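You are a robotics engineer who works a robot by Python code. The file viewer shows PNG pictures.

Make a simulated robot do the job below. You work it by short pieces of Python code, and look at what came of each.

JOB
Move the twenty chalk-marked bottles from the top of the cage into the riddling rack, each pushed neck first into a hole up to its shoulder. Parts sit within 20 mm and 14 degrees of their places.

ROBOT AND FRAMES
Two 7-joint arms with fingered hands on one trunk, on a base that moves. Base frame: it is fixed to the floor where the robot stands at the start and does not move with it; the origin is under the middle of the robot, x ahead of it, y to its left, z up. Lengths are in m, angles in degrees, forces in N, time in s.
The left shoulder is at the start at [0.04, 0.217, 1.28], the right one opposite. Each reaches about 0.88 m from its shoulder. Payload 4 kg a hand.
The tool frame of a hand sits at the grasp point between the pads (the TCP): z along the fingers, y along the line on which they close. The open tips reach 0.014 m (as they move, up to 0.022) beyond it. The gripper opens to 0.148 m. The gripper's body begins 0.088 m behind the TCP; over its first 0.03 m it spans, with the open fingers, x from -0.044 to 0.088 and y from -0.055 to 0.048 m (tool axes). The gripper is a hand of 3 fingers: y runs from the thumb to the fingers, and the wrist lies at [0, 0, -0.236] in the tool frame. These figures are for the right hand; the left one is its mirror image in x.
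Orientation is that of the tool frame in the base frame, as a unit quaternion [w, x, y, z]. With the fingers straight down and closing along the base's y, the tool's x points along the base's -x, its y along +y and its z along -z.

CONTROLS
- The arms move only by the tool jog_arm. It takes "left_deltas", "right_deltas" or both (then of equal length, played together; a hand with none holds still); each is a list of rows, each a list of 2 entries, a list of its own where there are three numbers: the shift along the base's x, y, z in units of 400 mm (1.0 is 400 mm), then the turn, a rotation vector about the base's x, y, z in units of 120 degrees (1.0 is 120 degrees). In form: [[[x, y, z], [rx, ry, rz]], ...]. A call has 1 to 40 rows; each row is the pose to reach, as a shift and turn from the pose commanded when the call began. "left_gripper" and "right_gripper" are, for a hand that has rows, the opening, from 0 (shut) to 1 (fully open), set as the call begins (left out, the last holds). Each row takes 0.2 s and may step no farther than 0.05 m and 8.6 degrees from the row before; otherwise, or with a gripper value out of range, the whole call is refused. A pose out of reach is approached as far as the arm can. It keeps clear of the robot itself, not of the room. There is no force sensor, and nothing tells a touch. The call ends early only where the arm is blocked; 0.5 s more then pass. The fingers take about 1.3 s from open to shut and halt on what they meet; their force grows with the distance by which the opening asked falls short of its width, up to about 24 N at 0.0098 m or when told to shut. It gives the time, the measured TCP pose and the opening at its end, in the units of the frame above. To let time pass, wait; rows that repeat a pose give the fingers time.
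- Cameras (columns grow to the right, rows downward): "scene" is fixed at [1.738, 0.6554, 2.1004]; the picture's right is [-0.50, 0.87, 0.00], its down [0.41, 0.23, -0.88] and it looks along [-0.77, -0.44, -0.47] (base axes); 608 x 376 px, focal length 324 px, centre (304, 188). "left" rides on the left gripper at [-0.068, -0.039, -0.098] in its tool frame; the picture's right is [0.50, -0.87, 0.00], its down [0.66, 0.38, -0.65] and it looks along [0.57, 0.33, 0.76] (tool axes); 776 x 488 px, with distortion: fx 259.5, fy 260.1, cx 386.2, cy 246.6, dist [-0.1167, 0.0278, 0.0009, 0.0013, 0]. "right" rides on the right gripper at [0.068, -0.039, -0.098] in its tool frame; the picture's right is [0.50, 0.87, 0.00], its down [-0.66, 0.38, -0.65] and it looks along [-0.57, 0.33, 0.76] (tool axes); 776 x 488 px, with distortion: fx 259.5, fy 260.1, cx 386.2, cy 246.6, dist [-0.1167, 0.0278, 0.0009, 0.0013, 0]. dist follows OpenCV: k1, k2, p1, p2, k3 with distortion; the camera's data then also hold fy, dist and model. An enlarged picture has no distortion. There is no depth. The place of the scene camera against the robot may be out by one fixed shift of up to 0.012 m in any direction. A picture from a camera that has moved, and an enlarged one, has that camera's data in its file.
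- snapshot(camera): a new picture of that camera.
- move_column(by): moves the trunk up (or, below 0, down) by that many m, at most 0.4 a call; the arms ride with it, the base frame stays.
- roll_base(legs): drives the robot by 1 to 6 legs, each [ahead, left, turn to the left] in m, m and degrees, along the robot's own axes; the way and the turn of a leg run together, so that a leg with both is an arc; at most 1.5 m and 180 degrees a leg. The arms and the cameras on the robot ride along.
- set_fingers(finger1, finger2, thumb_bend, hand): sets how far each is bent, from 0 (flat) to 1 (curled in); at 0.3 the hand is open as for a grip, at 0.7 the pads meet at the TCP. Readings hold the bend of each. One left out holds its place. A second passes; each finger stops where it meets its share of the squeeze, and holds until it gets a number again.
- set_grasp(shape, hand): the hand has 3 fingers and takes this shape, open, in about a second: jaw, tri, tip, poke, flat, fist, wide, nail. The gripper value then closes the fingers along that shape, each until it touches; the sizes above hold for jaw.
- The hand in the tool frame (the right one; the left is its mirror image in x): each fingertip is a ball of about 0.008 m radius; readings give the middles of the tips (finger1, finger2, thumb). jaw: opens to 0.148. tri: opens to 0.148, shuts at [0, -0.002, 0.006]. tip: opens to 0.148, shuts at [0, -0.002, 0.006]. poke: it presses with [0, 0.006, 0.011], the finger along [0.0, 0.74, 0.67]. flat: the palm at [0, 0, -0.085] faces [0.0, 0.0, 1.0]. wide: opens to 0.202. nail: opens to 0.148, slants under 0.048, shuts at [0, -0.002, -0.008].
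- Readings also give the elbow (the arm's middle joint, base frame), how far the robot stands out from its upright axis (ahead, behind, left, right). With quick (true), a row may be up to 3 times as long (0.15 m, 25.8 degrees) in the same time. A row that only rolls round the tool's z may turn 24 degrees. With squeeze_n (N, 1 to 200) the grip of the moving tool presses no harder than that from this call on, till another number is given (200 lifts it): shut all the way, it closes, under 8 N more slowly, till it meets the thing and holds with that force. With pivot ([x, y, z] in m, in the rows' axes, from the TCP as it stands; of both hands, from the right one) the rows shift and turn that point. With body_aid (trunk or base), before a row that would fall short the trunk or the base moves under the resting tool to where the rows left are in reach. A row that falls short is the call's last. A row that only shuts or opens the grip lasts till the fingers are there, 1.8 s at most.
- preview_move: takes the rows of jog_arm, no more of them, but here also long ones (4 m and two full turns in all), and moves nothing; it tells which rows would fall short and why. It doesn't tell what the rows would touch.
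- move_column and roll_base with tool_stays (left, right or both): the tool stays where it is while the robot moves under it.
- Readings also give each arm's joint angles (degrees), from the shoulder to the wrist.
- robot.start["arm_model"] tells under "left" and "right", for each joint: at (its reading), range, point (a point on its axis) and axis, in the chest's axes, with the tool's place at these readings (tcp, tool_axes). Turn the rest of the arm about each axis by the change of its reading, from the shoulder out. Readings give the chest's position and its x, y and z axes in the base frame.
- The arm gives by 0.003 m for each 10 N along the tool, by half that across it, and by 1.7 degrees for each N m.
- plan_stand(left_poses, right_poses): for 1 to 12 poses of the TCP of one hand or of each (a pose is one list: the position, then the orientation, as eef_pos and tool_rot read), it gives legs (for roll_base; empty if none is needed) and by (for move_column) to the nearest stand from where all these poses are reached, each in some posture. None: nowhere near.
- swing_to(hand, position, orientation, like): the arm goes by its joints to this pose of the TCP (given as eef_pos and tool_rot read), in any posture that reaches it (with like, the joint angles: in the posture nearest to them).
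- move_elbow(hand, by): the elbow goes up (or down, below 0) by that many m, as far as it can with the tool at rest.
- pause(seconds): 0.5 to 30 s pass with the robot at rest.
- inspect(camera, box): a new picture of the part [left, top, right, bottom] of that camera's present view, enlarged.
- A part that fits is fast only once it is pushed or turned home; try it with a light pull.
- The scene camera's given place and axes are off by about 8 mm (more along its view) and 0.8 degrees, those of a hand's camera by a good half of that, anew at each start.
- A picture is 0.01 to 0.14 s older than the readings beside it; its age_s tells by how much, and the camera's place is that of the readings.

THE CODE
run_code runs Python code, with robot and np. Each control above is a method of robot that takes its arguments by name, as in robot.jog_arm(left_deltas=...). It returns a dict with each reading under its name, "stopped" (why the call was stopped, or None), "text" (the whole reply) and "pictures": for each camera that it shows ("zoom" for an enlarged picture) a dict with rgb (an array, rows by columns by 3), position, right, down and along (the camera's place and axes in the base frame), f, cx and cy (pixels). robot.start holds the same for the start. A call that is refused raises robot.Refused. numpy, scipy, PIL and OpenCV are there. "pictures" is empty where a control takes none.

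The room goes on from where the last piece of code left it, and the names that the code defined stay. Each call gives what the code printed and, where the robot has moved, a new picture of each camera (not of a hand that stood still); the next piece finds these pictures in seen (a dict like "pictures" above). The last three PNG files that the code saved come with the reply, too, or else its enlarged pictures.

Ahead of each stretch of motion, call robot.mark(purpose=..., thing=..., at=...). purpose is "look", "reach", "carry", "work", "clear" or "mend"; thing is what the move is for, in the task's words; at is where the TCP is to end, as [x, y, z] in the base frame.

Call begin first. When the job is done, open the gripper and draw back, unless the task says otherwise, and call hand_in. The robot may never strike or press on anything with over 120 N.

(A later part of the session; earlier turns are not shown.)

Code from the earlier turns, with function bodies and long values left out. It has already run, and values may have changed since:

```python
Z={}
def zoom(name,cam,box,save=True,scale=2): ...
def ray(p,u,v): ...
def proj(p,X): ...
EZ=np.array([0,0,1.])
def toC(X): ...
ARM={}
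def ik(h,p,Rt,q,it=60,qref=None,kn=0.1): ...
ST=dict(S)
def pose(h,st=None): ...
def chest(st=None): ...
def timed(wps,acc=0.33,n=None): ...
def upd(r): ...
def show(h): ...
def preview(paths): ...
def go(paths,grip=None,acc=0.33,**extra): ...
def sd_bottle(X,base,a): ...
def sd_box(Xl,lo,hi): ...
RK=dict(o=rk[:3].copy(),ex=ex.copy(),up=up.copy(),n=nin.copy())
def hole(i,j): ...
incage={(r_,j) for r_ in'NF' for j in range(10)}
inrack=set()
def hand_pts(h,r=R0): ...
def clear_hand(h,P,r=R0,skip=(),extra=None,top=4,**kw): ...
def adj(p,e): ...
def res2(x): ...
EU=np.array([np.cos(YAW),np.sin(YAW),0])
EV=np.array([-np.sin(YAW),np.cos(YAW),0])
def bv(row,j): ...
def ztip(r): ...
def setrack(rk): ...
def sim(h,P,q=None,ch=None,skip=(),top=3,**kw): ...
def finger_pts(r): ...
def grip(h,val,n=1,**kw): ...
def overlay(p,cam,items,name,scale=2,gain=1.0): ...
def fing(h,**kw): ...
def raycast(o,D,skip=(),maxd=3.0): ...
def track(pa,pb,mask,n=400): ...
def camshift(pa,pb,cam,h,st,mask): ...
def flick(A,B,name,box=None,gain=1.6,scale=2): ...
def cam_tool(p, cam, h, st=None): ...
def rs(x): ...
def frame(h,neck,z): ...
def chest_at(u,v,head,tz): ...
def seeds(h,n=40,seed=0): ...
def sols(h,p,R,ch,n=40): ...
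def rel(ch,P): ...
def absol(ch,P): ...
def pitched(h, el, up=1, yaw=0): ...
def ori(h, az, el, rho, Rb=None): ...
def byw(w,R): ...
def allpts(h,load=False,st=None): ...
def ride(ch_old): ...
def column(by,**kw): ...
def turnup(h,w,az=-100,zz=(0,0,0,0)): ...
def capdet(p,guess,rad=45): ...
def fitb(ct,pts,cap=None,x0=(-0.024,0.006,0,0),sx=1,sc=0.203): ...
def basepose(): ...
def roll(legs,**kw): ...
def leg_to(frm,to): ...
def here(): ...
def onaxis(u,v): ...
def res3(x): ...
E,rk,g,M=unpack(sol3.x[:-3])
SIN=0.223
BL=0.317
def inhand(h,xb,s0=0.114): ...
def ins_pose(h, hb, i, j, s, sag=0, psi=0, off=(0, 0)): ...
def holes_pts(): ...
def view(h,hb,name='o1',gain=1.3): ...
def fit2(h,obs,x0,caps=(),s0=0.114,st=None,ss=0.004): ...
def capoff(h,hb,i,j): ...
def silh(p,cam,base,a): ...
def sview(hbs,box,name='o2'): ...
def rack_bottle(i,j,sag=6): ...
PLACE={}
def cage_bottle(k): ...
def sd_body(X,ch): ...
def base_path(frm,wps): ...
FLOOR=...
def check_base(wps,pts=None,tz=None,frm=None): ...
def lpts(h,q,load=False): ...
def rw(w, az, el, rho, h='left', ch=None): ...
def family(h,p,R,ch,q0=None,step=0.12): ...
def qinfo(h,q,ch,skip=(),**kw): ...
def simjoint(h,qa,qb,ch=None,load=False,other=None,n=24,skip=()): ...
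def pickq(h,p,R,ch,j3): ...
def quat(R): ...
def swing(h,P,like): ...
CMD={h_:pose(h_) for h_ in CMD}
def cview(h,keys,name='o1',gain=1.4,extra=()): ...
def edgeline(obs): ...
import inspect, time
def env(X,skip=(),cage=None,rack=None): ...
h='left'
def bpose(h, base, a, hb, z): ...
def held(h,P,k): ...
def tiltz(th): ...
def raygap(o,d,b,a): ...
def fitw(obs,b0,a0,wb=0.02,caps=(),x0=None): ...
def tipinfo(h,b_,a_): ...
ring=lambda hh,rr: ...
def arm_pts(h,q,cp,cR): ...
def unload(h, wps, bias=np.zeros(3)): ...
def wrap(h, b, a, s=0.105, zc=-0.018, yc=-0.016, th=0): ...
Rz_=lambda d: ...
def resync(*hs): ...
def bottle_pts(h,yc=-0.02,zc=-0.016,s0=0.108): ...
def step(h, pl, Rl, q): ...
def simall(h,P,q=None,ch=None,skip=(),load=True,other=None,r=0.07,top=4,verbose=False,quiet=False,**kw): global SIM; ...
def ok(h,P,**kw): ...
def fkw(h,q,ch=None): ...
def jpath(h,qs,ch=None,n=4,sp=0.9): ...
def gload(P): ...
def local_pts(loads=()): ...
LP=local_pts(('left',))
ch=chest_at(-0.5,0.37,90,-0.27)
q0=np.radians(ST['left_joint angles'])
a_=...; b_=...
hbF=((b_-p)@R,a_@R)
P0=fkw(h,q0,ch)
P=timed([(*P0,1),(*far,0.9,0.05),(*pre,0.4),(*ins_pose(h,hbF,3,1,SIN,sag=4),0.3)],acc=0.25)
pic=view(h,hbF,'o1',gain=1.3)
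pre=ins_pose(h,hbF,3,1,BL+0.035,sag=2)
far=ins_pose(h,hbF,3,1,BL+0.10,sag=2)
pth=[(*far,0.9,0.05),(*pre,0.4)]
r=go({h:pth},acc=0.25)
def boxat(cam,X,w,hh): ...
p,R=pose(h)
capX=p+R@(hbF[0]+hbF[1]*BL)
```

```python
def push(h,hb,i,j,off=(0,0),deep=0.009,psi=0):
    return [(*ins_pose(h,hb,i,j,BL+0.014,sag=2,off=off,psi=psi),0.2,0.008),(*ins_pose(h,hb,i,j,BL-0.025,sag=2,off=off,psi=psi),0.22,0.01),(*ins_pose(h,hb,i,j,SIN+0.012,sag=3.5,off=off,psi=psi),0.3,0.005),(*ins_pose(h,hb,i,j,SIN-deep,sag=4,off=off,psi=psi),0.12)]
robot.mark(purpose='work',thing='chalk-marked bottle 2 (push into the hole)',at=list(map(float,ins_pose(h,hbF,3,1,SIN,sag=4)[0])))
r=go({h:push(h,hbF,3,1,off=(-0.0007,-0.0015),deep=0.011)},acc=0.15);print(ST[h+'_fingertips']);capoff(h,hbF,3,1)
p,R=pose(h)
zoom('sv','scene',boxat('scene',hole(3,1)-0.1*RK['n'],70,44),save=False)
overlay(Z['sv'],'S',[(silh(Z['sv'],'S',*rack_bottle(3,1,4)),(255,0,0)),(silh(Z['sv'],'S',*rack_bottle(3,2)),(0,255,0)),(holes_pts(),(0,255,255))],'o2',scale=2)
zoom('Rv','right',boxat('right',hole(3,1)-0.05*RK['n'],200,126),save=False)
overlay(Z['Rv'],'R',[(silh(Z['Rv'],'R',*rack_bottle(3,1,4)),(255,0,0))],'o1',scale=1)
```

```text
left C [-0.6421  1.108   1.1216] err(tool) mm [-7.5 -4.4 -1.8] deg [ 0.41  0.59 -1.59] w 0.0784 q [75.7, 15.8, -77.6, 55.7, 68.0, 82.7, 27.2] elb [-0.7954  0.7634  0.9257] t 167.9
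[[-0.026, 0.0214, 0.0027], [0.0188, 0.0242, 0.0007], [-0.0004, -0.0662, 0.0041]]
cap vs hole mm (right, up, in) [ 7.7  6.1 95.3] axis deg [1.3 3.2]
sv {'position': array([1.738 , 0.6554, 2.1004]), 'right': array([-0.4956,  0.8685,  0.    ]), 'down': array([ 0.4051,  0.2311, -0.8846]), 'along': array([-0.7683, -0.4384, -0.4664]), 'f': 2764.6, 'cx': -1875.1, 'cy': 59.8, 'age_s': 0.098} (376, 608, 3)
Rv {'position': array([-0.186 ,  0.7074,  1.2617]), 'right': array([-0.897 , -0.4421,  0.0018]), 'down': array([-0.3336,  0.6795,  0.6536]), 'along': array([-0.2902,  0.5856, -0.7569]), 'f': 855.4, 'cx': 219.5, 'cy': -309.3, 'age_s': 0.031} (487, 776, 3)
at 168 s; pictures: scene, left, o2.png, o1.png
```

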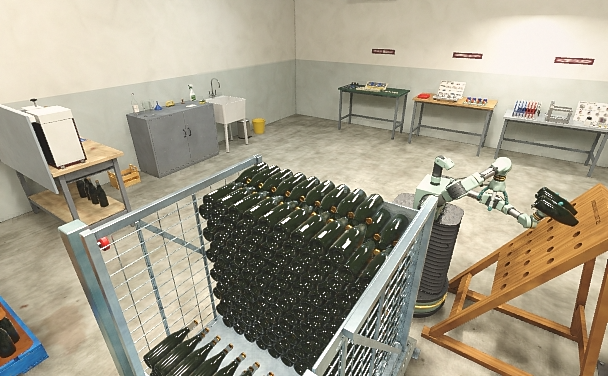

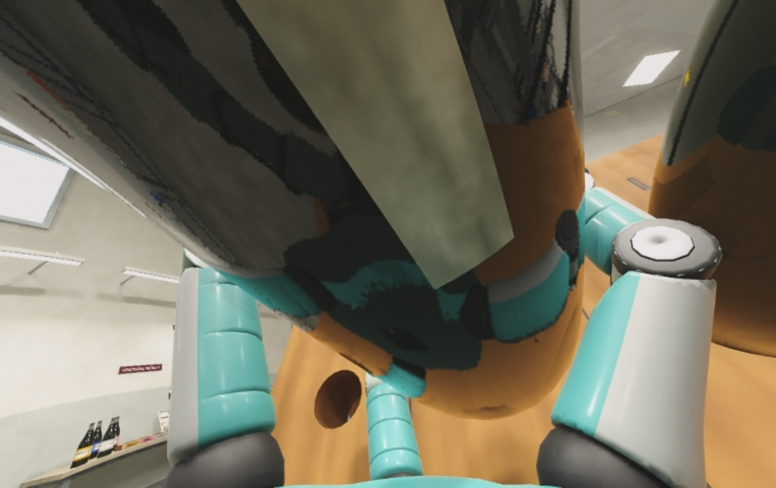

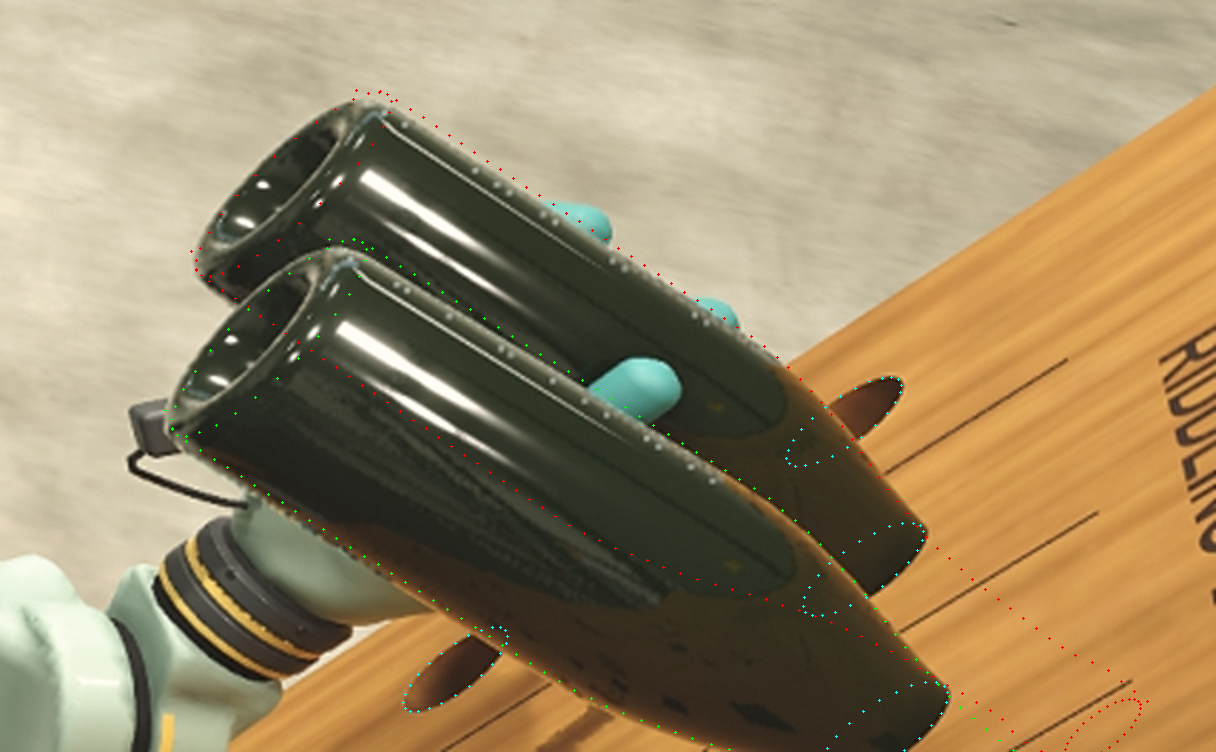

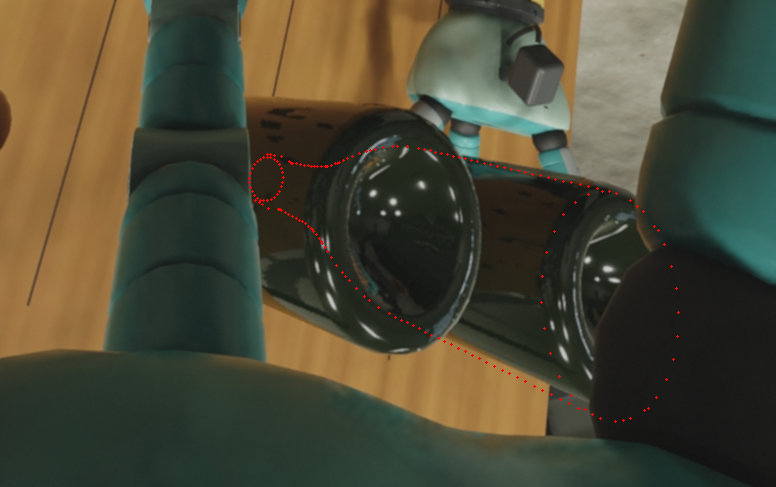

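```python
inrack.add((3,1))
def retreat(h):
    p,R=pose(h);n,up=RK['n'],RK['up'];c=CMD[h][0]-p
    return [(p-0.006*n,R,0.1,0.002),(p-0.008*n-0.004*up,R,0.03,0.002),(p-0.10*up-0.02*n,R,0.6,0.04),(p-0.12*up-0.14*n,R,1)]
pth=retreat(h);P=timed([(*pose(h),1)]+pth);q=ok(h,P,load=False,r=0.079,top=5)
print([np.round((p_-P[0][0])@np.stack([RK['up'],RK['n']],1),3).tolist() for p_,_ in P])
robot.mark(purpose='clear',thing='chalk-marked bottle 2',at=list(map(float,pth[-1][0])))
r=go({h:pth[:1]},grip={h:0.95});print(ST[h+'_fingertips'])
zoom('sv','scene',boxat('scene',hole(3,1)-0.1*RK['n'],70,44),save=False)
overlay(Z['sv'],'S',[(silh(Z['sv'],'S',*rack_bottle(3,1)),(255,0,0))],'o2',scale=1)
```

```text
{'deg': [59, 32, -72, 107, 67, 87, -8], 'err': 0.0, 'margin': (37.1, 4, 10), 'dq': 12, 'n': 11, 'elb': [-0.89, 0.69, 0.85], 'clear': [('hand-r31', (-0.003, 0, 26)), ('hand-r32', (0.011, 4, 20)), ('hand-board', (0.036, 0, 0)), ('arm-board', (0.04, 0, 9)), ('arm-r31', (0.101, 0, 9))]}
[[0.0, 0.0], [-0.001, -0.002], [-0.003, -0.003], [-0.016, -0.005], [-0.04, -0.008], [-0.066, -0.012], [-0.094, -0.026], [-0.108, -0.064], [-0.114, -0.101], [-0.118, -0.125], [-0.12, -0.136]]
left C [-0.6436  1.1085  1.118 ] err(tool) mm [ 0.4 -2.5 -5. ] deg [ 0.37 -0.15 -0.27] w 0.1264 q [75.5, 15.8, -77.3, 55.4, 66.6, 83.8, 25.9] elb [-0.7925  0.7602  0.9286] t 169.0
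[[-0.0639, 0.0388, 0.0051], [0.0569, 0.0362, 0.0073], [0.0006, -0.0847, 0.0041]]
sv {'position': array([1.738 , 0.6554, 2.1004]), 'right': array([-0.4956,  0.8685,  0.    ]), 'down': array([ 0.4051,  0.2311, -0.8846]), 'along': array([-0.7683, -0.4384, -0.4664]), 'f': 2764.6, 'cx': -1875.1, 'cy': 59.8, 'age_s': 0.097} (376, 608, 3)
at 169 s; pictures: scene, left, o2.png
```

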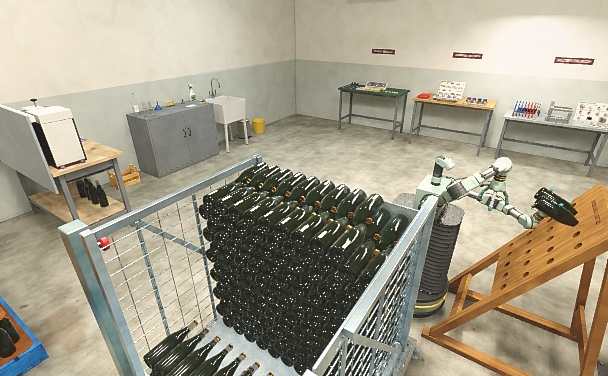

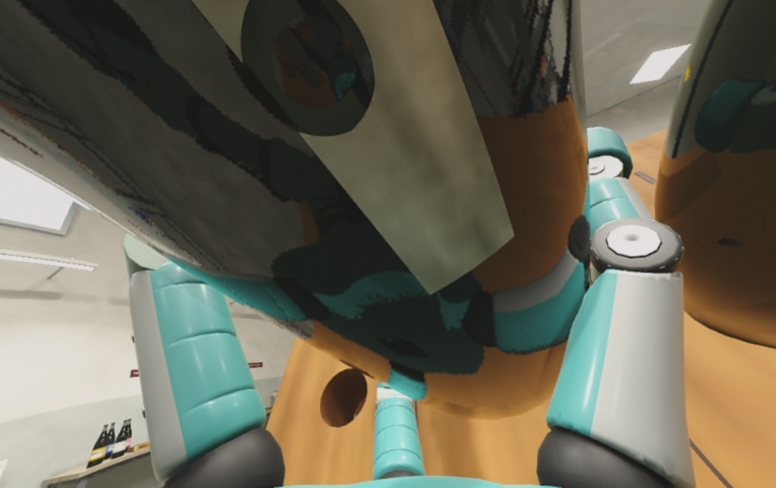

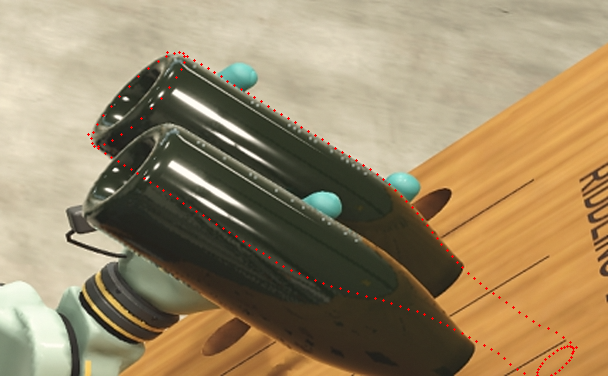

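```python
p,R=pose(h);n_,up_=RK['n'],RK['up']
pth=[(p-0.012*up_,R,0.12,0.003),(p-0.095*up_-0.012*n_,R,0.6,0.04),(p-0.115*up_-0.14*n_,R,1)]
r=go({h:pth});print(ST[h+'_fingertips'])
zoom('sv','scene',boxat('scene',hole(3,1)-0.1*RK['n'],70,44),save=False)
overlay(Z['sv'],'S',[(silh(Z['sv'],'S',*rack_bottle(3,1)),(255,0,0))],'o2',scale=1)
print(inrack,sorted(incage))
```

```text
left C [-0.648   0.9305  1.0883] err(tool) mm [ 1.1  1.8 -4.9] deg [ 0.27 -0.09 -0.2 ] w 0.142 q [59.9, 32.7, -72.5, 107.2, 65.6, 88.7, -9.3] elb [-0.8951  0.695   0.8578] t 172.3
[[-0.0678, 0.0388, 0.0058], [0.0679, 0.0404, 0.0067], [0.0003, -0.079, 0.006]]
sv {'position': array([1.738 , 0.6554, 2.1004]), 'right': array([-0.4956,  0.8685,  0.    ]), 'down': array([ 0.4051,  0.2311, -0.8846]), 'along': array([-0.7683, -0.4384, -0.4664]), 'f': 2764.6, 'cx': -1875.1, 'cy': 59.8, 'age_s': 0.086} (376, 608, 3)
{(3, 1), (3, 2)} [('F', 0), ('F', 1), ('F', 2), ('F', 3), ('F', 4), ('F', 5), ('F', 6), ('F', 7), ('F', 8), ('N', 0), ('N', 1), ('N', 2), ('N', 3), ('N', 4), ('N', 5), ('N', 6), ('N', 7), ('N', 8)]
at 172 s; pictures: scene, left, o2.png
```

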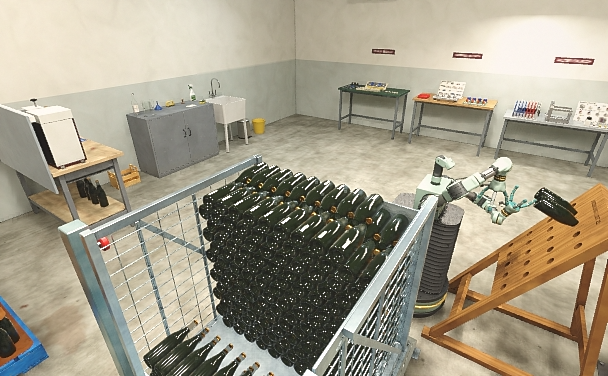

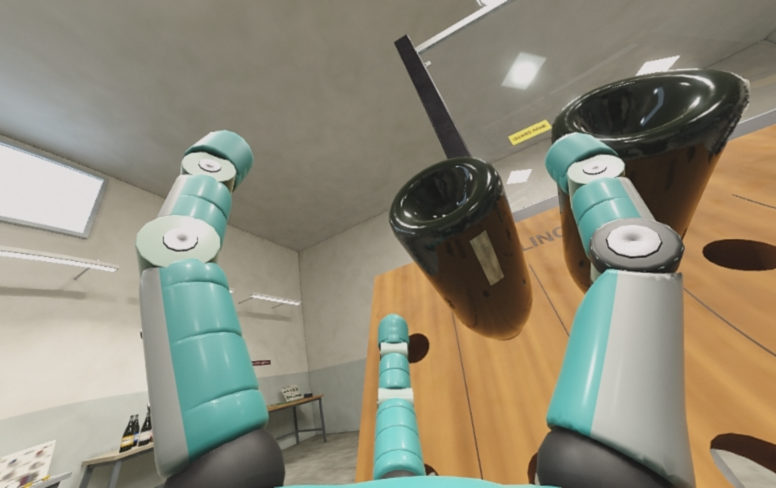

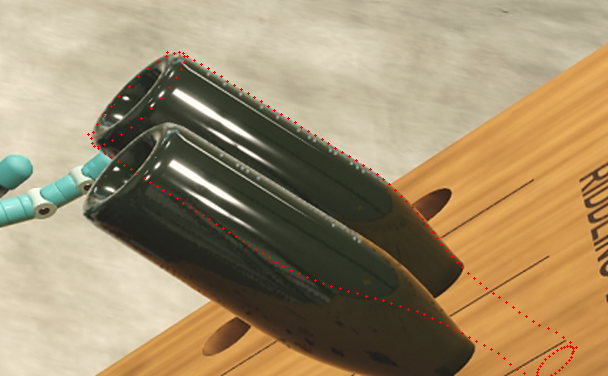

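```python
DD=np.hypot(0.047,0.0744);PH=np.arcsin(0.047/DD)
def baxis(k): return EU if k[0]=='N' else -EU
def toolR(h,k,th):
    x=baxis(k)*(1 if h=='left' else -1);z=tiltz(th);return np.stack([x,np.cross(z,x),z],1)
def fingerlead(h,k): return toolR(h,k,0)[:,1]@EV>0
def rollpath(h,k,r=None,a0=52,th=(10,10),s=None,pre=(0.004,0.003,-0.002),dv=0,dz=0,sp=0.45):
    fl=fingerlead(h,k);r=r or (0.065 if fl else 0.078);s=s or (0.092 if fl else 0.104)
    lead=np.array([0,r/2 if fl else -r,0.006]);b,a=cage_bottle(k);G=b+a*s+dv*EV+dz*EZ;out=[]
    def at(ph,al,rho,t):
        R=toolR(h,k,t);return G+EV*(0.047+DD*np.sin(ph)-rho*np.sin(al))+EZ*(DD*np.cos(ph)-0.0744+rho*np.cos(al))-R@lead,R
    A0=np.radians(a0);p0,R0_=at(-PH,A0,0.0535,th[0])
    app=[(p0+0.04*EZ+0.0*EV,R0_,0.7,0.02),(p0,R0_,0.25,0.002)]
    for f in np.linspace(0,1,9):
        ph=-PH+2*PH*f;out.append((*at(ph,A0-1.7*(ph+PH),0.052-np.interp(f,[0,0.55,1],pre),np.interp(f,[0,1],th)),0.15 if f==0 else sp,0.003 if f==0 else 0.02))
    return app,out,r
def wrappath(h,k,s=0.107,zc=-0.016,yc=-0.019,b=None,a=None):
    if b is None: b,a=cage_bottle(k);b=b+0.094*EV
    P=wrap(h,b,a,s=s,zc=zc,yc=yc);return [(P[0]+0.035*EZ,P[1],0.4,0.012),(*P,0.22)]
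def mirror(q): return q.copy()
def startq(h,P,ch,j3=-122):
    pl,Rl=rel(ch,P);best=None
    for s0 in([130,45,-120,60,-95,125,70],[130,45,-120,60,-95,125,-90],[140,60,-120,95,-95,115,80],[140,60,-120,95,-95,115,-90]):
        q,e=ik(h,pl,Rl,np.radians(s0),it=100)
        if e>3e-4: continue
        F_=family(h,*P,ch,q);q=min(F_,key=lambda q:abs(np.degrees(q[2])-j3))
        if best is None or abs(q[6])<abs(best[6]): best=q
    return best
def evalpick(h,k,st,cage,verbose=False,**kw):
    ch=chest_at(*st,0.053);app,rl,r=rollpath(h,k,**kw);wp=wrappath(h,k)
    P=[w[:2] for w in app+rl[::2]+wp]+[(wp[-1][0]+0.06*EZ-0.01*EU,wp[-1][1])]
    q=startq(h,P[0],ch)
    if q is None: return None
    cg=[c for c in cage if c!=k];res={};j4=180;mm=180;lim=ARM[h]['lim']
    for p_,R_ in P:
        for _ in range(2): q,e=step(h,*rel(ch,(p_,R_)),q)
        if e>5e-4: return None
        A=arm_pts(h,q,*ch);j4=min(j4,np.degrees(q[3]));m=np.degrees(np.minimum(q-lim[:,0],lim[:,1]-q));m[3]=99;mm=min(mm,m.min())
        D=env(A[:,:3],skip=('low','board'),cage=cg,rack=());D['body']=np.r_[[1,1,1],sd_body(A[3:,:3],ch)]
        for n,d in D.items(): res[n]=min(res.get(n,1),(d-A[:,3]).min())
    n=min(res,key=res.get);return round(j4),round(mm),n,round(res[n],3),np.round(np.degrees(q)).astype(int).tolist()
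print(np.degrees(ARM['right']['lim']).round().tolist(),ST['right_joint angles'])
for j in(8,7):
    cage=[(r_,i) for r_ in'NF' for i in range(j+1)]
    for hd in(-40,-30,-20,-10,0,10):
        for vb in(0.13,0.07):
            st=(-0.036,vb,hd);print(j,st,'F-left',evalpick('left',('F',j),st,cage),' N-right',evalpick('right',('N',j),st,[c for c in cage if c!=('F',j)]))
```

```text
[[-66.0, 170.0], [-23.0, 147.0], [-147.0, 147.0], [2.0, 144.0], [-164.0, 164.0], [-164.0, 164.0], [-172.0, 172.0]] [148.3, 36.1, -106.7, 84.4, -106.1, 149.2, 79.5]
8 (-0.036, 0.13, -40) F-left (48, 13, 'railL', np.float64(-0.027), [154, 74, -133, 63, -149, 151, -130])  N-right None
8 (-0.036, 0.07, -40) F-left (34, 7, 'railL', np.float64(-0.004), [160, 76, -138, 55, -157, 155, -144])  N-right None
8 (-0.036, 0.13, -30) F-left (37, 20, 'railL', np.float64(0.012), [135, 60, -127, 54, -124, 133, -119])  N-right None
8 (-0.036, 0.07, -30) F-left None  N-right None
8 (-0.036, 0.13, -20) F-left None  N-right None
8 (-0.036, 0.07, -20) F-left None  N-right None
8 (-0.036, 0.13, -10) F-left None  N-right None
8 (-0.036, 0.07, -10) F-left None  N-right None
8 (-0.036, 0.13, 0) F-left None  N-right None
8 (-0.036, 0.07, 0) F-left None  N-right None
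8 (-0.036, 0.13, 10) F-left None  N-right None
8 (-0.036, 0.07, 10) F-left None  N-right None
7 (-0.036, 0.13, -40) F-left (51, 17, 'railL', np.float64(0.007), [144, 68, -128, 69, -132, 140, -108])  N-right None
7 (-0.036, 0.07, -40) F-left (53, 16, 'railL', np.float64(0.022), [150, 73, -131, 66, -143, 148, -121])  N-right None
7 (-0.036, 0.13, -30) F-left (30, 20, 'railL', np.float64(0.041), [132, 53, -126, 60, -113, 126, -103])  N-right None
7 (-0.036, 0.07, -30) F-left (38, 20, 'gate', np.float64(0.041), [134, 57, -127, 57, -120, 130, -113])  N-right None
7 (-0.036, 0.13, -20) F-left None  N-right None
7 (-0.036, 0.07, -20) F-left None  N-right None
7 (-0.036, 0.13, -10) F-left None  N-right None
7 (-0.036, 0.07, -10) F-left None  N-right None
7 (-0.036, 0.13, 0) F-left None  N-right (69, 3, 'body', np.float64(0.018), [135, -12, -111, 76, -66, 94, 135])
7 (-0.036, 0.07, 0) F-left None  N-right None
7 (-0.036, 0.13, 10) F-left None  N-right (79, 14, 'body', np.float64(0.032), [135, -2, -113, 85, -68, 92, 144])
7 (-0.036, 0.07, 10) F-left None  N-right (62, 3, 'body', np.float64(0.019), [134, -12, -113, 71, -67, 96, 140])
at 172 s; pictures: none, as the robot has not moved
```

```python
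t0=time.time()
def fmt(x): return '   -   ' if x is None else 'J4 %d m%d %s %.3f J7 %d'%(x[0],x[1],x[2],x[3],x[4][6])
for j in(8,7,6):
    cage=[(r_,i) for r_ in'NF' for i in range(j+1) if (r_,i)!=('F',j)]
    for hd in(-10,0,10,20,30,40):
        print(j,hd,[fmt(evalpick('right',('N',j),(ub,0.135,hd),cage)) for ub in(-0.036,-0.09)])
for hd in(-34,-32,-28,-26):
    print(hd,[fmt(evalpick('left',('F',8),(-0.034,vb,hd),list(incage))) for vb in(0.135,0.115,0.095)])
print(time.time()-t0)
```

```text
8 -10 ['   -   ', '   -   ']
8 0 ['   -   ', '   -   ']
8 10 ['   -   ', '   -   ']
8 20 ['J4 65 m10 body 0.029 J7 146', 'J4 53 m9 body 0.034 J7 136']
8 30 ['J4 77 m11 body 0.048 J7 154', 'J4 68 m20 body 0.056 J7 146']
8 40 ['J4 87 m3 N5 0.039 J7 162', 'J4 80 m12 N6 0.066 J7 154']
7 -10 ['   -   ', '   -   ']
7 0 ['J4 70 m4 body 0.019 J7 135', 'J4 56 m2 body 0.019 J7 125']
7 10 ['J4 80 m15 body 0.034 J7 144', 'J4 69 m14 body 0.036 J7 135']
7 20 ['J4 89 m13 body 0.056 J7 152', 'J4 80 m22 body 0.061 J7 144']
7 30 ['J4 98 m5 N5 0.051 J7 161', 'J4 90 m15 N5 0.070 J7 152']
7 40 ['   -   ', 'J4 100 m10 N5 0.045 J7 157']
6 -10 ['J4 81 m10 body 0.026 J7 130', 'J4 67 m7 body 0.025 J7 120']
6 0 ['J4 90 m20 body 0.043 J7 139', 'J4 78 m19 body 0.043 J7 129']
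6 10 ['J4 98 m18 body 0.067 J7 147', 'J4 88 m24 body 0.068 J7 138']
6 20 ['J4 106 m10 gate 0.074 J7 155', 'J4 97 m21 N4 0.092 J7 145']
6 30 ['J4 114 m4 N5 0.042 J7 162', 'J4 106 m17 N5 0.059 J7 150']
6 40 ['J4 122 m0 N5 0.013 J7 167', 'J4 114 m3 N5 0.029 J7 153']
-34 ['J4 45 m18 railL 0.000 J7 -120', 'J4 41 m18 railL -0.002 J7 -124', 'J4 37 m18 railL 0.000 J7 -129']
-32 ['J4 42 m19 railL 0.007 J7 -119', 'J4 39 m19 railL 0.005 J7 -123', 'J4 34 m18 railL 0.007 J7 -127']
-28 ['J4 36 m20 railL 0.015 J7 -118', 'J4 32 m20 railL 0.017 J7 -121', 'J4 25 m19 railL 0.020 J7 -125']
-26 ['J4 31 m20 railL 0.019 J7 -118', 'J4 27 m20 railL 0.021 J7 -122', 'J4 16 m19 railL 0.025 J7 -126']
9.356035947799683
at 172 s; pictures: none, as the robot has not moved
```

```python
h='left';k=('F',8);stand=(-0.036,0.133,-29)
ch=chest_at(*stand,0.053);app,rl,rr=rollpath(h,k)
hovP=(app[0][0]+0.075*EZ-0.085*EU,app[0][1]);print(toC(hovP[0]))
qh=startq(h,hovP,ch);print(qinfo(h,qh,ch))
chr_=chest_at(*here(),0.053);q0=np.radians(ST[h+'_joint angles'])
X=allpts('right');X[:,2]+=chr_[0][2]-chest()[0][2]
simjoint(h,q0,qh,chr_,other=X)
LPn=np.vstack([lpts('left',qh),lpts('right',np.radians(ST['right_joint angles']))])
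for wps in([(-0.42,0.11,30),stand],[(-0.44,0.12,35),(-0.2,0.12,-15),stand],[(-0.45,0.10,20),stand]):
    print(np.round(check_base(wps,LPn,tz=0.053),2).tolist())
# rise of the column with the hand where it is
X=allpts('left');print(min((min((d-X[:,3]).min() for d in env(X[:,:3]+EZ*z).values()),z) for z in np.linspace(0,0.32,17)))
```

```text
[0.594  0.2334 1.4268]
([140, 43, -123, 59, -103, 133, -97], [0.38, 0.42, 1.54], 'gate', 0.062, 24)
swing [('r31', (0.089, 4)), ('r32', (0.138, 3)), ('body', (0.199, 0)), ('other', (0.199, 9))]
base path [('outL', (0.019, 20)), ('column-gate', (0.025, 23)), ('railL', (0.042, 19)), ('footR', (0.046, 0)), ('bar', (0.056, 0))]
[[-0.2, -0.22, -60.06], [0.4, 0.02, -59.0]]
base path [('column-gate', (0.025, 35)), ('railL', (0.042, 21)), ('outL', (0.045, 32)), ('footR', (0.049, 0)), ('bar', (0.057, 0))]
[[-0.2, -0.18, -55.06], [0.24, -0.04, -50.0], [0.15, 0.07, -14.0]]
base path [('column-gate', (0.025, 23)), ('outL', (0.027, 20)), ('railL', (0.042, 18)), ('footR', (0.047, 0)), ('bar', (0.057, 0))]
[[-0.21, -0.22, -70.06], [0.42, 0.07, -49.0]]
(np.float64(0.008721475951145127), np.float64(0.08))
at 172 s; pictures: none, as the robot has not moved
```

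```python
hovP=(app[0][0]+0.11*EZ-0.10*EU,app[0][1]);qh=startq(h,hovP,ch);print(toC(hovP[0]),qinfo(h,qh,ch))
simjoint(h,q0,qh,chest(),other=allpts('right'))
LPn=np.vstack([lpts('left',qh),lpts('right',np.radians(ST['right_joint angles']))])
def floorclear(frm,wps):
    legs,out=base_path(frm,wps);o=np.array(out)[:,:2]
    return min(min((sd_box(o,lo,hi)-0.276).min() for lo,hi in FLOOR.values()),(0.217-o[:,0]-0.228).min()+0.03),sum(np.hypot(l[0],l[1])+abs(l[2])*0.004 for l in legs)
def bestvia(frm,to,need=0.04):
    c,L=floorclear(frm,[to])
    if c>=need: return [to]
    best=None
    for u in np.arange(-0.56,-0.1,0.03):
        for v in np.arange(-0.2,0.26,0.03):
            for f in(0.1,0.2,0.3,0.4,0.5,0.6,0.7,0.8,0.9):
                w=[(u,v,frm[2]+(to[2]-frm[2])*f),to];c,L=floorclear(frm,w);sc=L+20*max(0,need-c)
                if best is None or sc<best[0]: best=(sc,w)
    return best[1]
wps=bestvia(here(),stand);print(np.round(wps,2),floorclear(here(),wps));print(np.round(check_base(wps,LPn,tz=0.053),2).tolist())
```

```text
[0.579  0.2334 1.4618] ([143, 41, -124, 56, -107, 141, -103], [0.37, 0.41, 1.56], 'gate', 0.064, 23)
swing [('r31', (0.029, 1)), ('r32', (0.06, 0)), ('board', (0.148, 6)), ('body', (0.199, 0))]
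[[ -0.17   0.04  78.16]
 [ -0.04   0.13 -29.  ]] (np.float64(0.038794122135606346), np.float64(1.1402493914592948))
base path [('column-gate', (0.025, 23)), ('footR', (0.039, 1)), ('outL', (0.041, 21)), ('bar', (0.064, 0)), ('gate', (0.064, 23))]
[[-0.3, -0.37, -11.91], [0.19, 0.03, -107.16]]
at 172 s; pictures: none, as the robot has not moved
```

```python
p,R=pose(h);back=(p-0.06*RK['n']-0.02*RK['up']-0.02*RK['ex'],R,1,0.05)
qb=simall(h,timed([(p,R,1),back]),load=False,quiet=True)
pth=[back]+jpath(h,[qb,qh],n=7,sp=1)
q=simall(h,timed([(p,R,1)]+pth),load=False,r=0.079,other=allpts('right'),top=5);print(np.round(np.degrees(SIM['Q'][::4])).astype(int))
simjoint(h,qb,qh,chest(),other=allpts('right'))
```

```text
{'deg': [139, 42, -114, 56, -119, 148, -106], 'err': 0.0001, 'margin': (13.4, 6, 28), 'dq': 9, 'n': 32, 'elb': [-0.95, 0.61, 1.22], 'clear': [('hand-r31', (0.047, 0, 0)), ('arm-r31', (0.06, 18, 9)), ('hand-r32', (0.066, 0, 20)), ('hand-body', (0.153, 2, 33)), ('hand-board', (0.166, 13, 33))]}
[[  59   34  -72  109   66   89  -10]
 [  58   37  -69  116   52   87  -21]
 [  63   36  -66  107   28   88  -23]
 [  69   36  -63   98    1   94  -26]
 [  77   36  -61   89  -29  108  -33]
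 [  87   38  -63   80  -61  127  -50]
 [ 106   41  -77   71  -92  145  -78]
 [ 130   43 -103   61 -113  151 -100]]
swing [('r31', (0.06, 13)), ('r32', (0.116, 0)), ('body', (0.147, 0)), ('board', (0.173, 9))]
at 172 s; pictures: none, as the robot has not moved
```

```python
robot.mark(purpose='reach',thing='chalk-marked bottle 3',at=list(map(float,wrappath(h,k)[-1][0])))
resync();ok(h,timed([(p,R,1)]+pth),load=False,quiet=True)
r=go({h:pth},grip={h:0.79});print(ST[h+'_fingertips'])
LP=local_pts();print(check_base(wps,LP,tz=0.053))
r=column(ST['trunk travel left (down, up)'][1]-0.002)
r=roll(check_base(wps,local_pts()));show(h);print(here())
```

```text
left C [-0.8914  0.8626  1.1378] err(tool) mm [ 1.8  1.  -1.4] deg [-0.15  0.05  0.14] w 0.1154 q [140.2, 42.8, -113.5, 56.7, -119.4, 149.0, -105.9] elb [-0.9462  0.6072  1.2249] t 180.1
[[-0.0571, 0.0331, 0.0058], [0.0575, 0.0328, 0.0054], [0.0002, -0.0657, 0.0057]]
base path [('column-gate', (0.025, 23)), ('footR', (0.041, 1)), ('outL', (0.041, 21)), ('gate', (0.063, 23)), ('bar', (0.066, 0))]
[[np.float64(-0.29689576327463246), np.float64(-0.3681519343546124), np.float64(-11.906340045173181)], [np.float64(0.18656785981282098), np.float64(0.033511437870677514), np.float64(-107.15776749285011)]]
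trunk [-0.503, 0.002] t 184.5
base path [('column-gate', (0.025, 23)), ('footR', (0.04, 1)), ('outL', (0.041, 21)), ('gate', (0.062, 23)), ('bar', (0.065, 0))]
base (array([-0.0353,  0.1276]), np.float64(-30.19912368170364)) [-0.0272, 0.1322, -34.2] out [0.592, 0.276, 0.519, 0.486] t 191.8
left C [0.5811 0.2147 1.4604] err(tool) mm [ 3.4  1.2 -2.9] deg [-0.12 -0.11  0.03] w 0.1154 q [140.1, 43.0, -113.1, 56.9, -120.0, 149.6, -106.1] elb [0.3857 0.4001 1.5447] t 191.8
(np.float64(-0.0352925693176483), np.float64(0.12758650665958027), np.float64(-30.19912368170364))
at 192 s; pictures: scene, right, left
```

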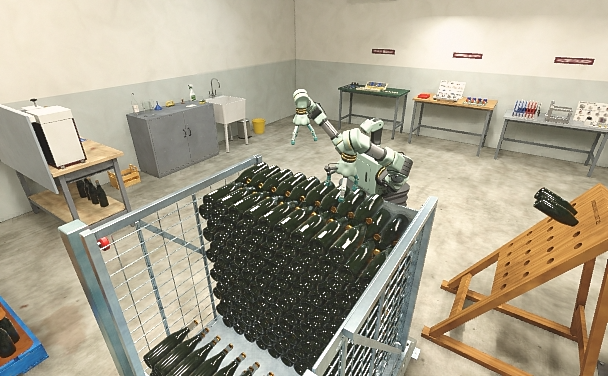

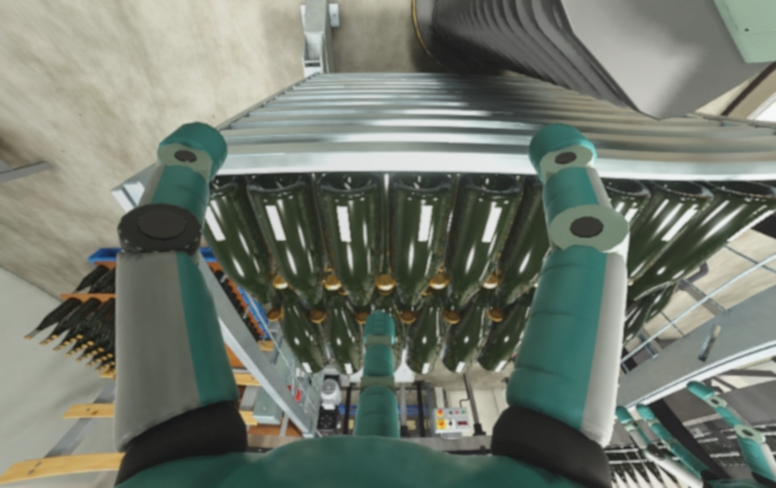

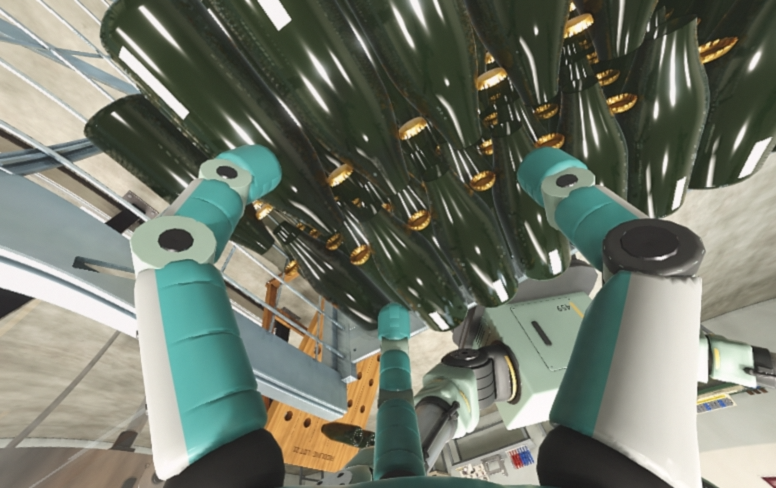

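```python
resync();pic=cview(h,[('F',8),('F',7),('N',8)],gain=1.6)
app,rl,rr=rollpath(h,k);wp=wrappath(h,k);p,R=pose(h)
P=timed([(p,R,1)]+app+rl,acc=0.25);q1=simall(h,P,load=False,r=0.066,skip=(k,),top=5);print(min(np.degrees(q[3]) for q in SIM['Q']))
PLACE[k]=(cage_bottle(k)[0]+0.094*EV,baxis(k))
q2=simall(h,timed([(*rl[-1][:2],1)]+wp,acc=0.25),q=q1,load=False,r=0.078,top=6);PLACE.pop(k)
print([np.round(toC(x[0]),3).tolist() for x in app+rl+wp])
```

```text
{'deg': [127, 57, -118, 38, -121, 134, -130], 'err': 0.0001, 'margin': (16.3, 6, 0), 'dq': 4, 'n': 20, 'elb': [0.41, 0.46, 1.45], 'clear': [('hand-F7', (0.01, 8, 0)), ('hand-F6', (0.018, 8, 20)), ('hand-railL', (0.031, 19, 5)), ('arm-N8', (0.04, 8, 1)), ('arm-gate', (0.04, 9, 1))]}
37.47905132249225
{'deg': [125, 65, -117, 59, -126, 127, -113], 'err': 0.0, 'margin': (27.4, 3, 2), 'dq': 5, 'n': 7, 'elb': [0.4, 0.49, 1.43], 'clear': [('hand-F8', (0.001, 6, 23)), ('arm-railL', (0.002, 6, 5)), ('hand-lowF', (0.002, 6, 10)), ('hand-railL', (0.034, 0, 5)), ('arm-gate', (0.038, 6, 1)), ('hand-stack', (0.047, 6, 0))]}
[[0.679, 0.233, 1.352], [0.679, 0.233, 1.312], [0.679, 0.238, 1.308], [0.679, 0.257, 1.323], [0.679, 0.278, 1.333], [0.679, 0.301, 1.339], [0.679, 0.325, 1.341], [0.679, 0.349, 1.339], [0.679, 0.373, 1.333], [0.679, 0.395, 1.323], [0.679, 0.415, 1.308], [0.664, 0.42, 1.286], [0.664, 0.42, 1.251]]
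at 192 s; pictures: o1.png
```

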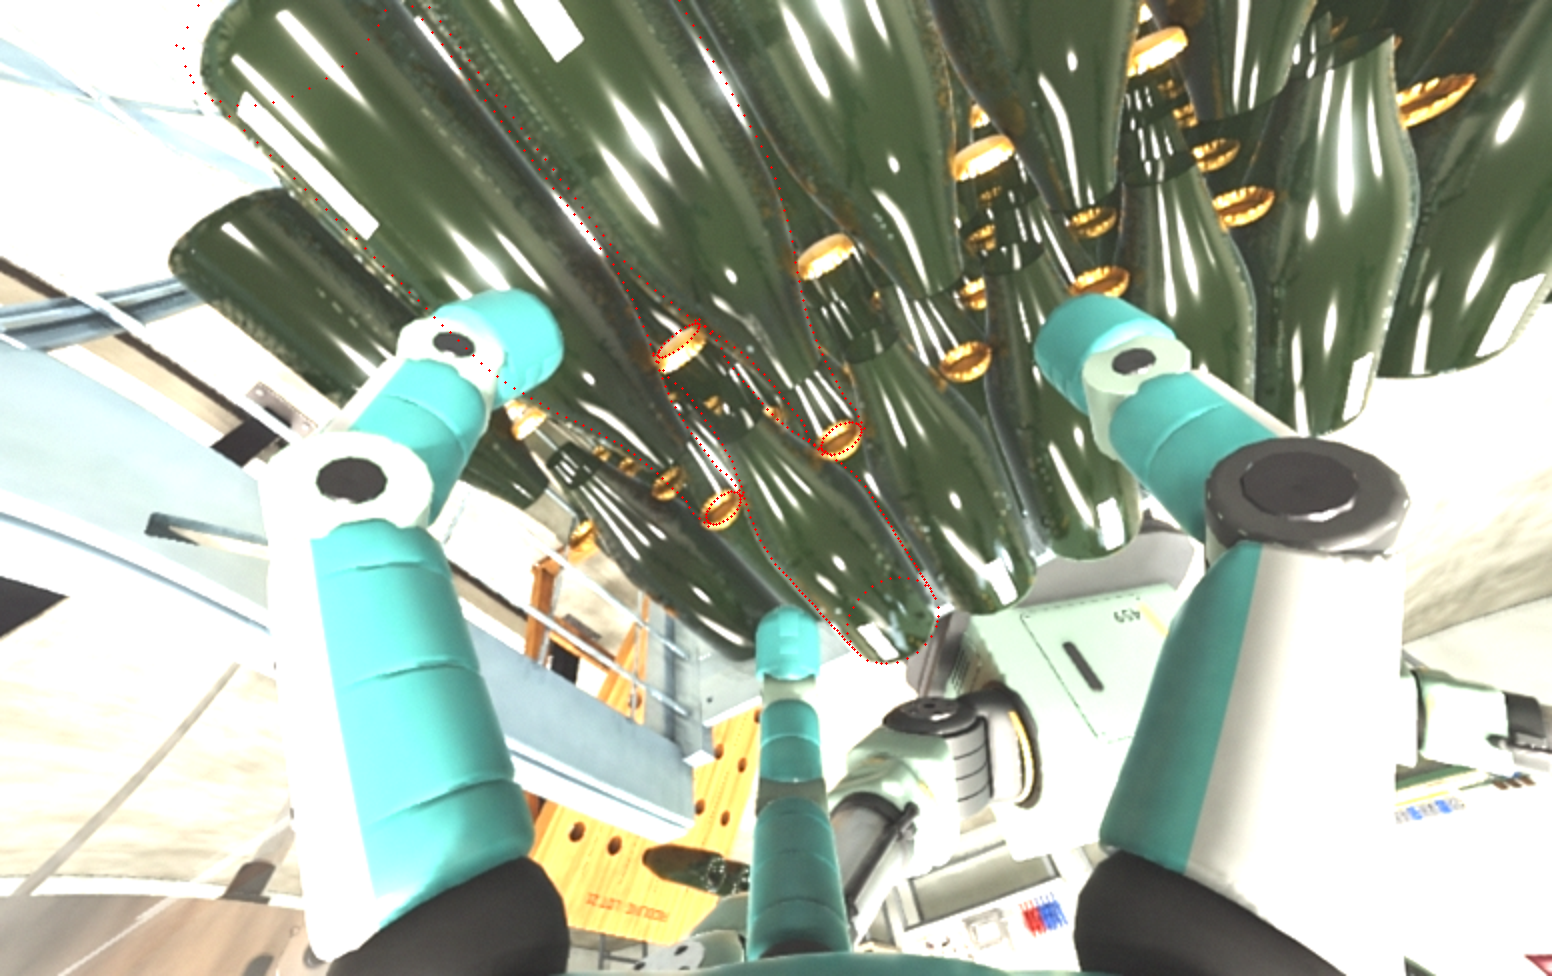

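```python
r=upd(robot.move_elbow(hand=h,by=0.017));show(h)
p,R=pose(h);q1=ok(h,timed([(p,R,1)]+app+rl,acc=0.25),load=False,r=0.066,skip=(k,),top=3)
r=go({h:app+rl},acc=0.25);print(ST[h+'_fingertips'])
PLACE[k]=(cage_bottle(k)[0]+0.094*EV,baxis(k))
pic=cview(h,[k,('F',7)],gain=1.6)
zoom('sv','scene',[335,200,425,280],save=False)
overlay(Z['sv'],'S',[(silh(Z['sv'],'S',*cage_bottle(k)),(255,0,0)),(silh(Z['sv'],'S',*cage_bottle(('F',7))),(0,255,255))],'o2',gain=1.5)
```

```text
left C [0.5809 0.2158 1.4582] err(tool) mm [0.2 1.4 2. ] deg [-0.01 -0.01 -0.12] w 0.1154 q [144.1, 41.3, -123.2, 56.7, -107.8, 141.8, -102.7] elb [0.3769 0.3971 1.5634] t 192.7
{'deg': [129, 57, -125, 38, -114, 131, -128], 'err': 0.0001, 'margin': (21.0, 3, 17), 'dq': 5, 'n': 20, 'elb': [0.41, 0.46, 1.46], 'clear': [('hand-F7', (0.01, 8, 10)), ('hand-F6', (0.018, 8, 20)), ('hand-railL', (0.031, 19, 5))]}
left C [0.6793 0.4152 1.309 ] err(tool) mm [-0.1  1.2  0.7] deg [-0.13  0.11 -0.21] w 0.1164 q [131.6, 56.3, -129.9, 38.4, -110.3, 129.8, -127.8] elb [0.403  0.4589 1.4668] t 197.8
[[-0.058, 0.0329, 0.0057], [0.0567, 0.034, 0.0039], [0.0002, -0.0657, 0.0057]]
sv {'position': array([1.738 , 0.6554, 2.1004]), 'right': array([-0.4956,  0.8685,  0.    ]), 'down': array([ 0.4051,  0.2311, -0.8846]), 'along': array([-0.7683, -0.4384, -0.4664]), 'f': 1520.5, 'cx': -53.2, 'cy': -56.4, 'age_s': 0.09} (376, 608, 3)
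at 198 s; pictures: scene, left, o1.png, o2.png
```

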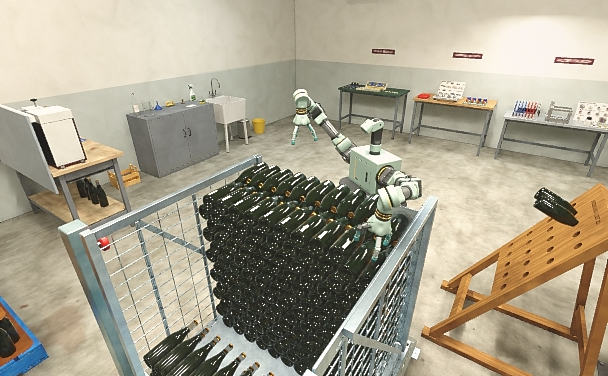

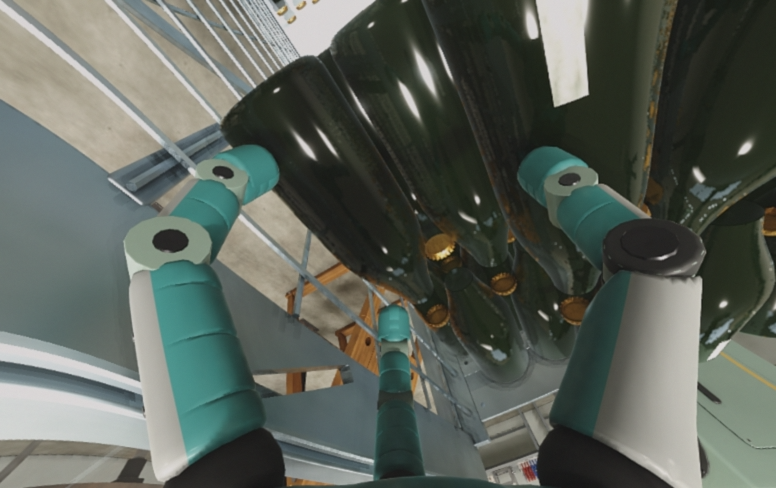

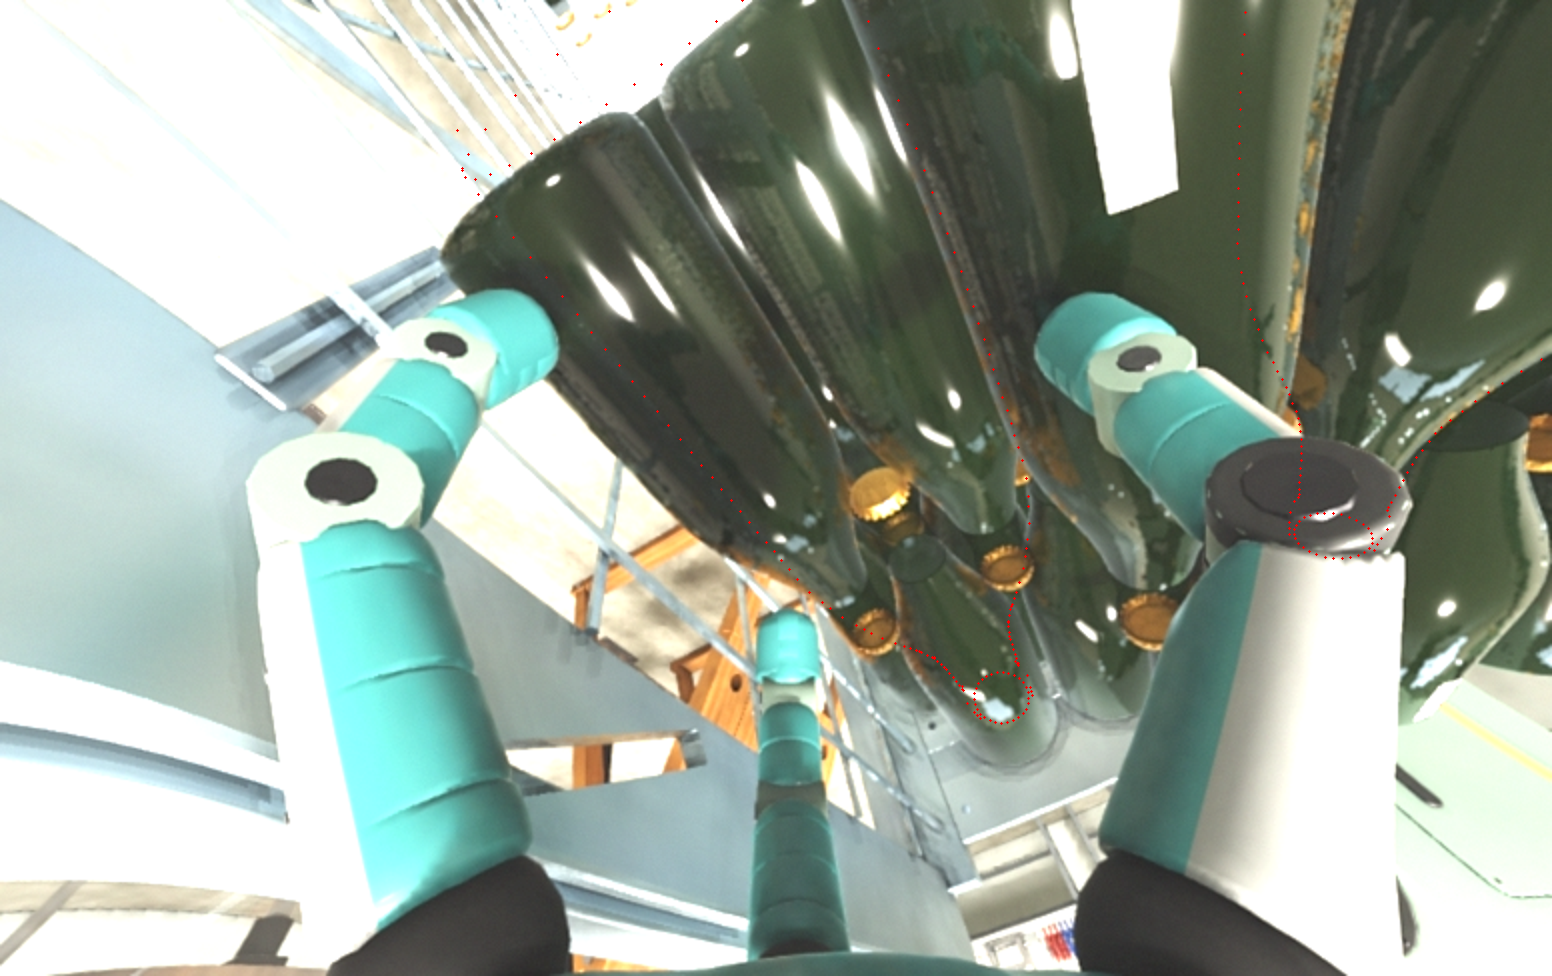

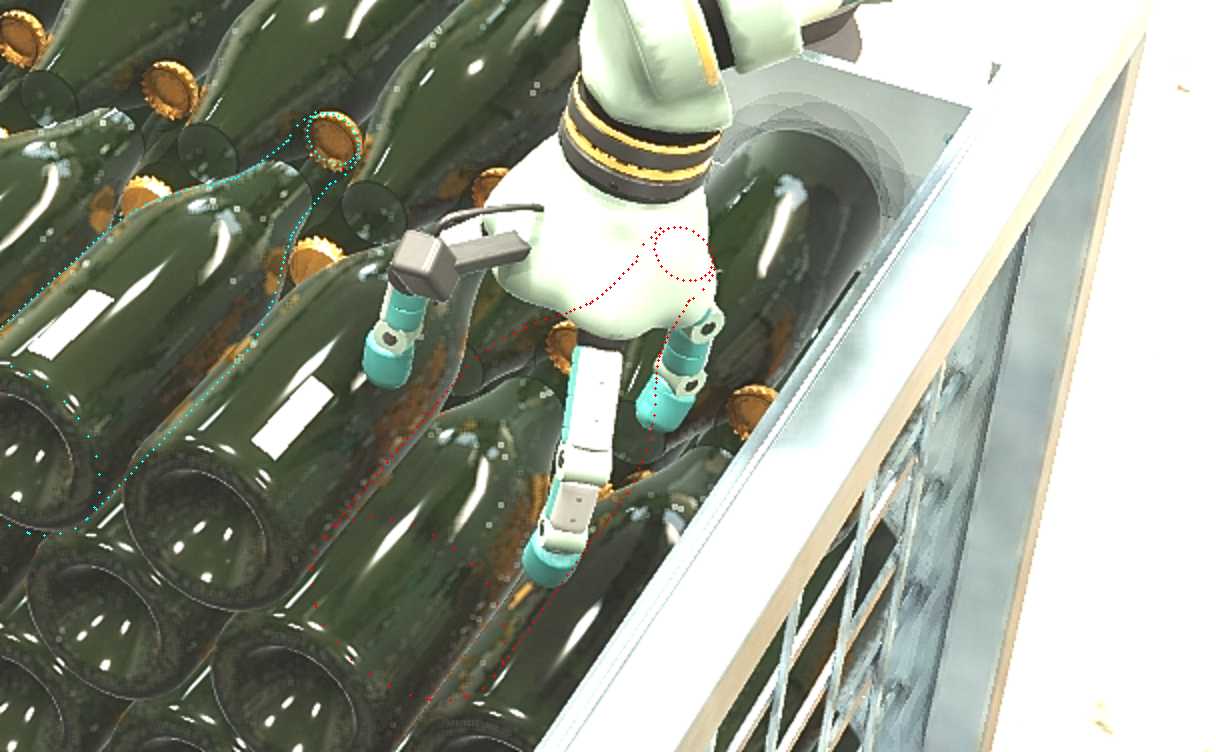

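```python
PLACE.pop(k)
def onbottle(pic,cam,uv,b,a):
    o,d=ray(adj(pic,E[cam]),*uv);t=np.linspace(0.02,3,30000);X=o+t[:,None]*d-b;s=X@a;r_=np.linalg.norm(X-s[:,None]*a,axis=1);i=np.argmax(r_<0.0433) if (r_<0.0433).any() else r_.argmin()
    v=X[i]-s[i]*a;return round(s[i],4),round(np.degrees(np.arctan2(v@EV,v@EZ)),1)
b,a=cage_bottle(k)
print('now',[onbottle(pic,'L',np.array(uv)/2,b,a) for uv in[(1108,214),(1179,189)]],[onbottle(Z['sv'],'S',np.array(uv)/2,b,a) for uv in[(252,442),(278,460),(312,377),(333,393)]])
print('F7',[onbottle(Z['sv'],'S',np.array(uv)/2,*cage_bottle(('F',7))) for uv in[(28,343),(52,360),(93,290),(113,297)]])
c141=dict(Z['sv'],f=1737.7,cx=-131.1,cy=-10.7)
print('before',[onbottle(c141,'S',np.array(uv)/2,b,a) for uv in[(146,612),(174,631),(218,537),(240,553)]])
b2,a2=fitw([(pic,'L',np.array([(845,0),(900,135),(960,285),(1000,400),(1355,0),(1325,170),(1298,330)])/2)],b,a,caps=[(pic,'L',(1152/2,622/2))],wb=0.003)
```

```text
now [(np.float64(0.0765), np.float64(38.9)), (np.float64(0.0761), np.float64(22.2))] [(np.float64(0.0199), np.float64(17.8)), (np.float64(0.0219), np.float64(34.9)), (np.float64(0.0746), np.float64(18.0)), (np.float64(0.0754), np.float64(32.8))]
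F7 [(np.float64(0.0253), np.float64(-8.2)), (np.float64(0.021), np.float64(11.6)), (np.float64(0.0755), np.float64(-3.8)), (np.float64(0.0764), np.float64(9.3))]
before [(np.float64(0.0198), np.float64(17.1)), (np.float64(0.0216), np.float64(33.1)), (np.float64(0.0759), np.float64(18.3)), (np.float64(0.0768), np.float64(31.6))]
base [0.7703 0.3107 1.265 ] s=.11 [0.6603 0.3109 1.2654] axis [-1.     0.002  0.004] res [ 0.7  0.3 -0.8 -1.2 -0.2  0.6 -0.5  0.2  0.2 -0.1 -0.4]
at 198 s; pictures: none, as the robot has not moved
```

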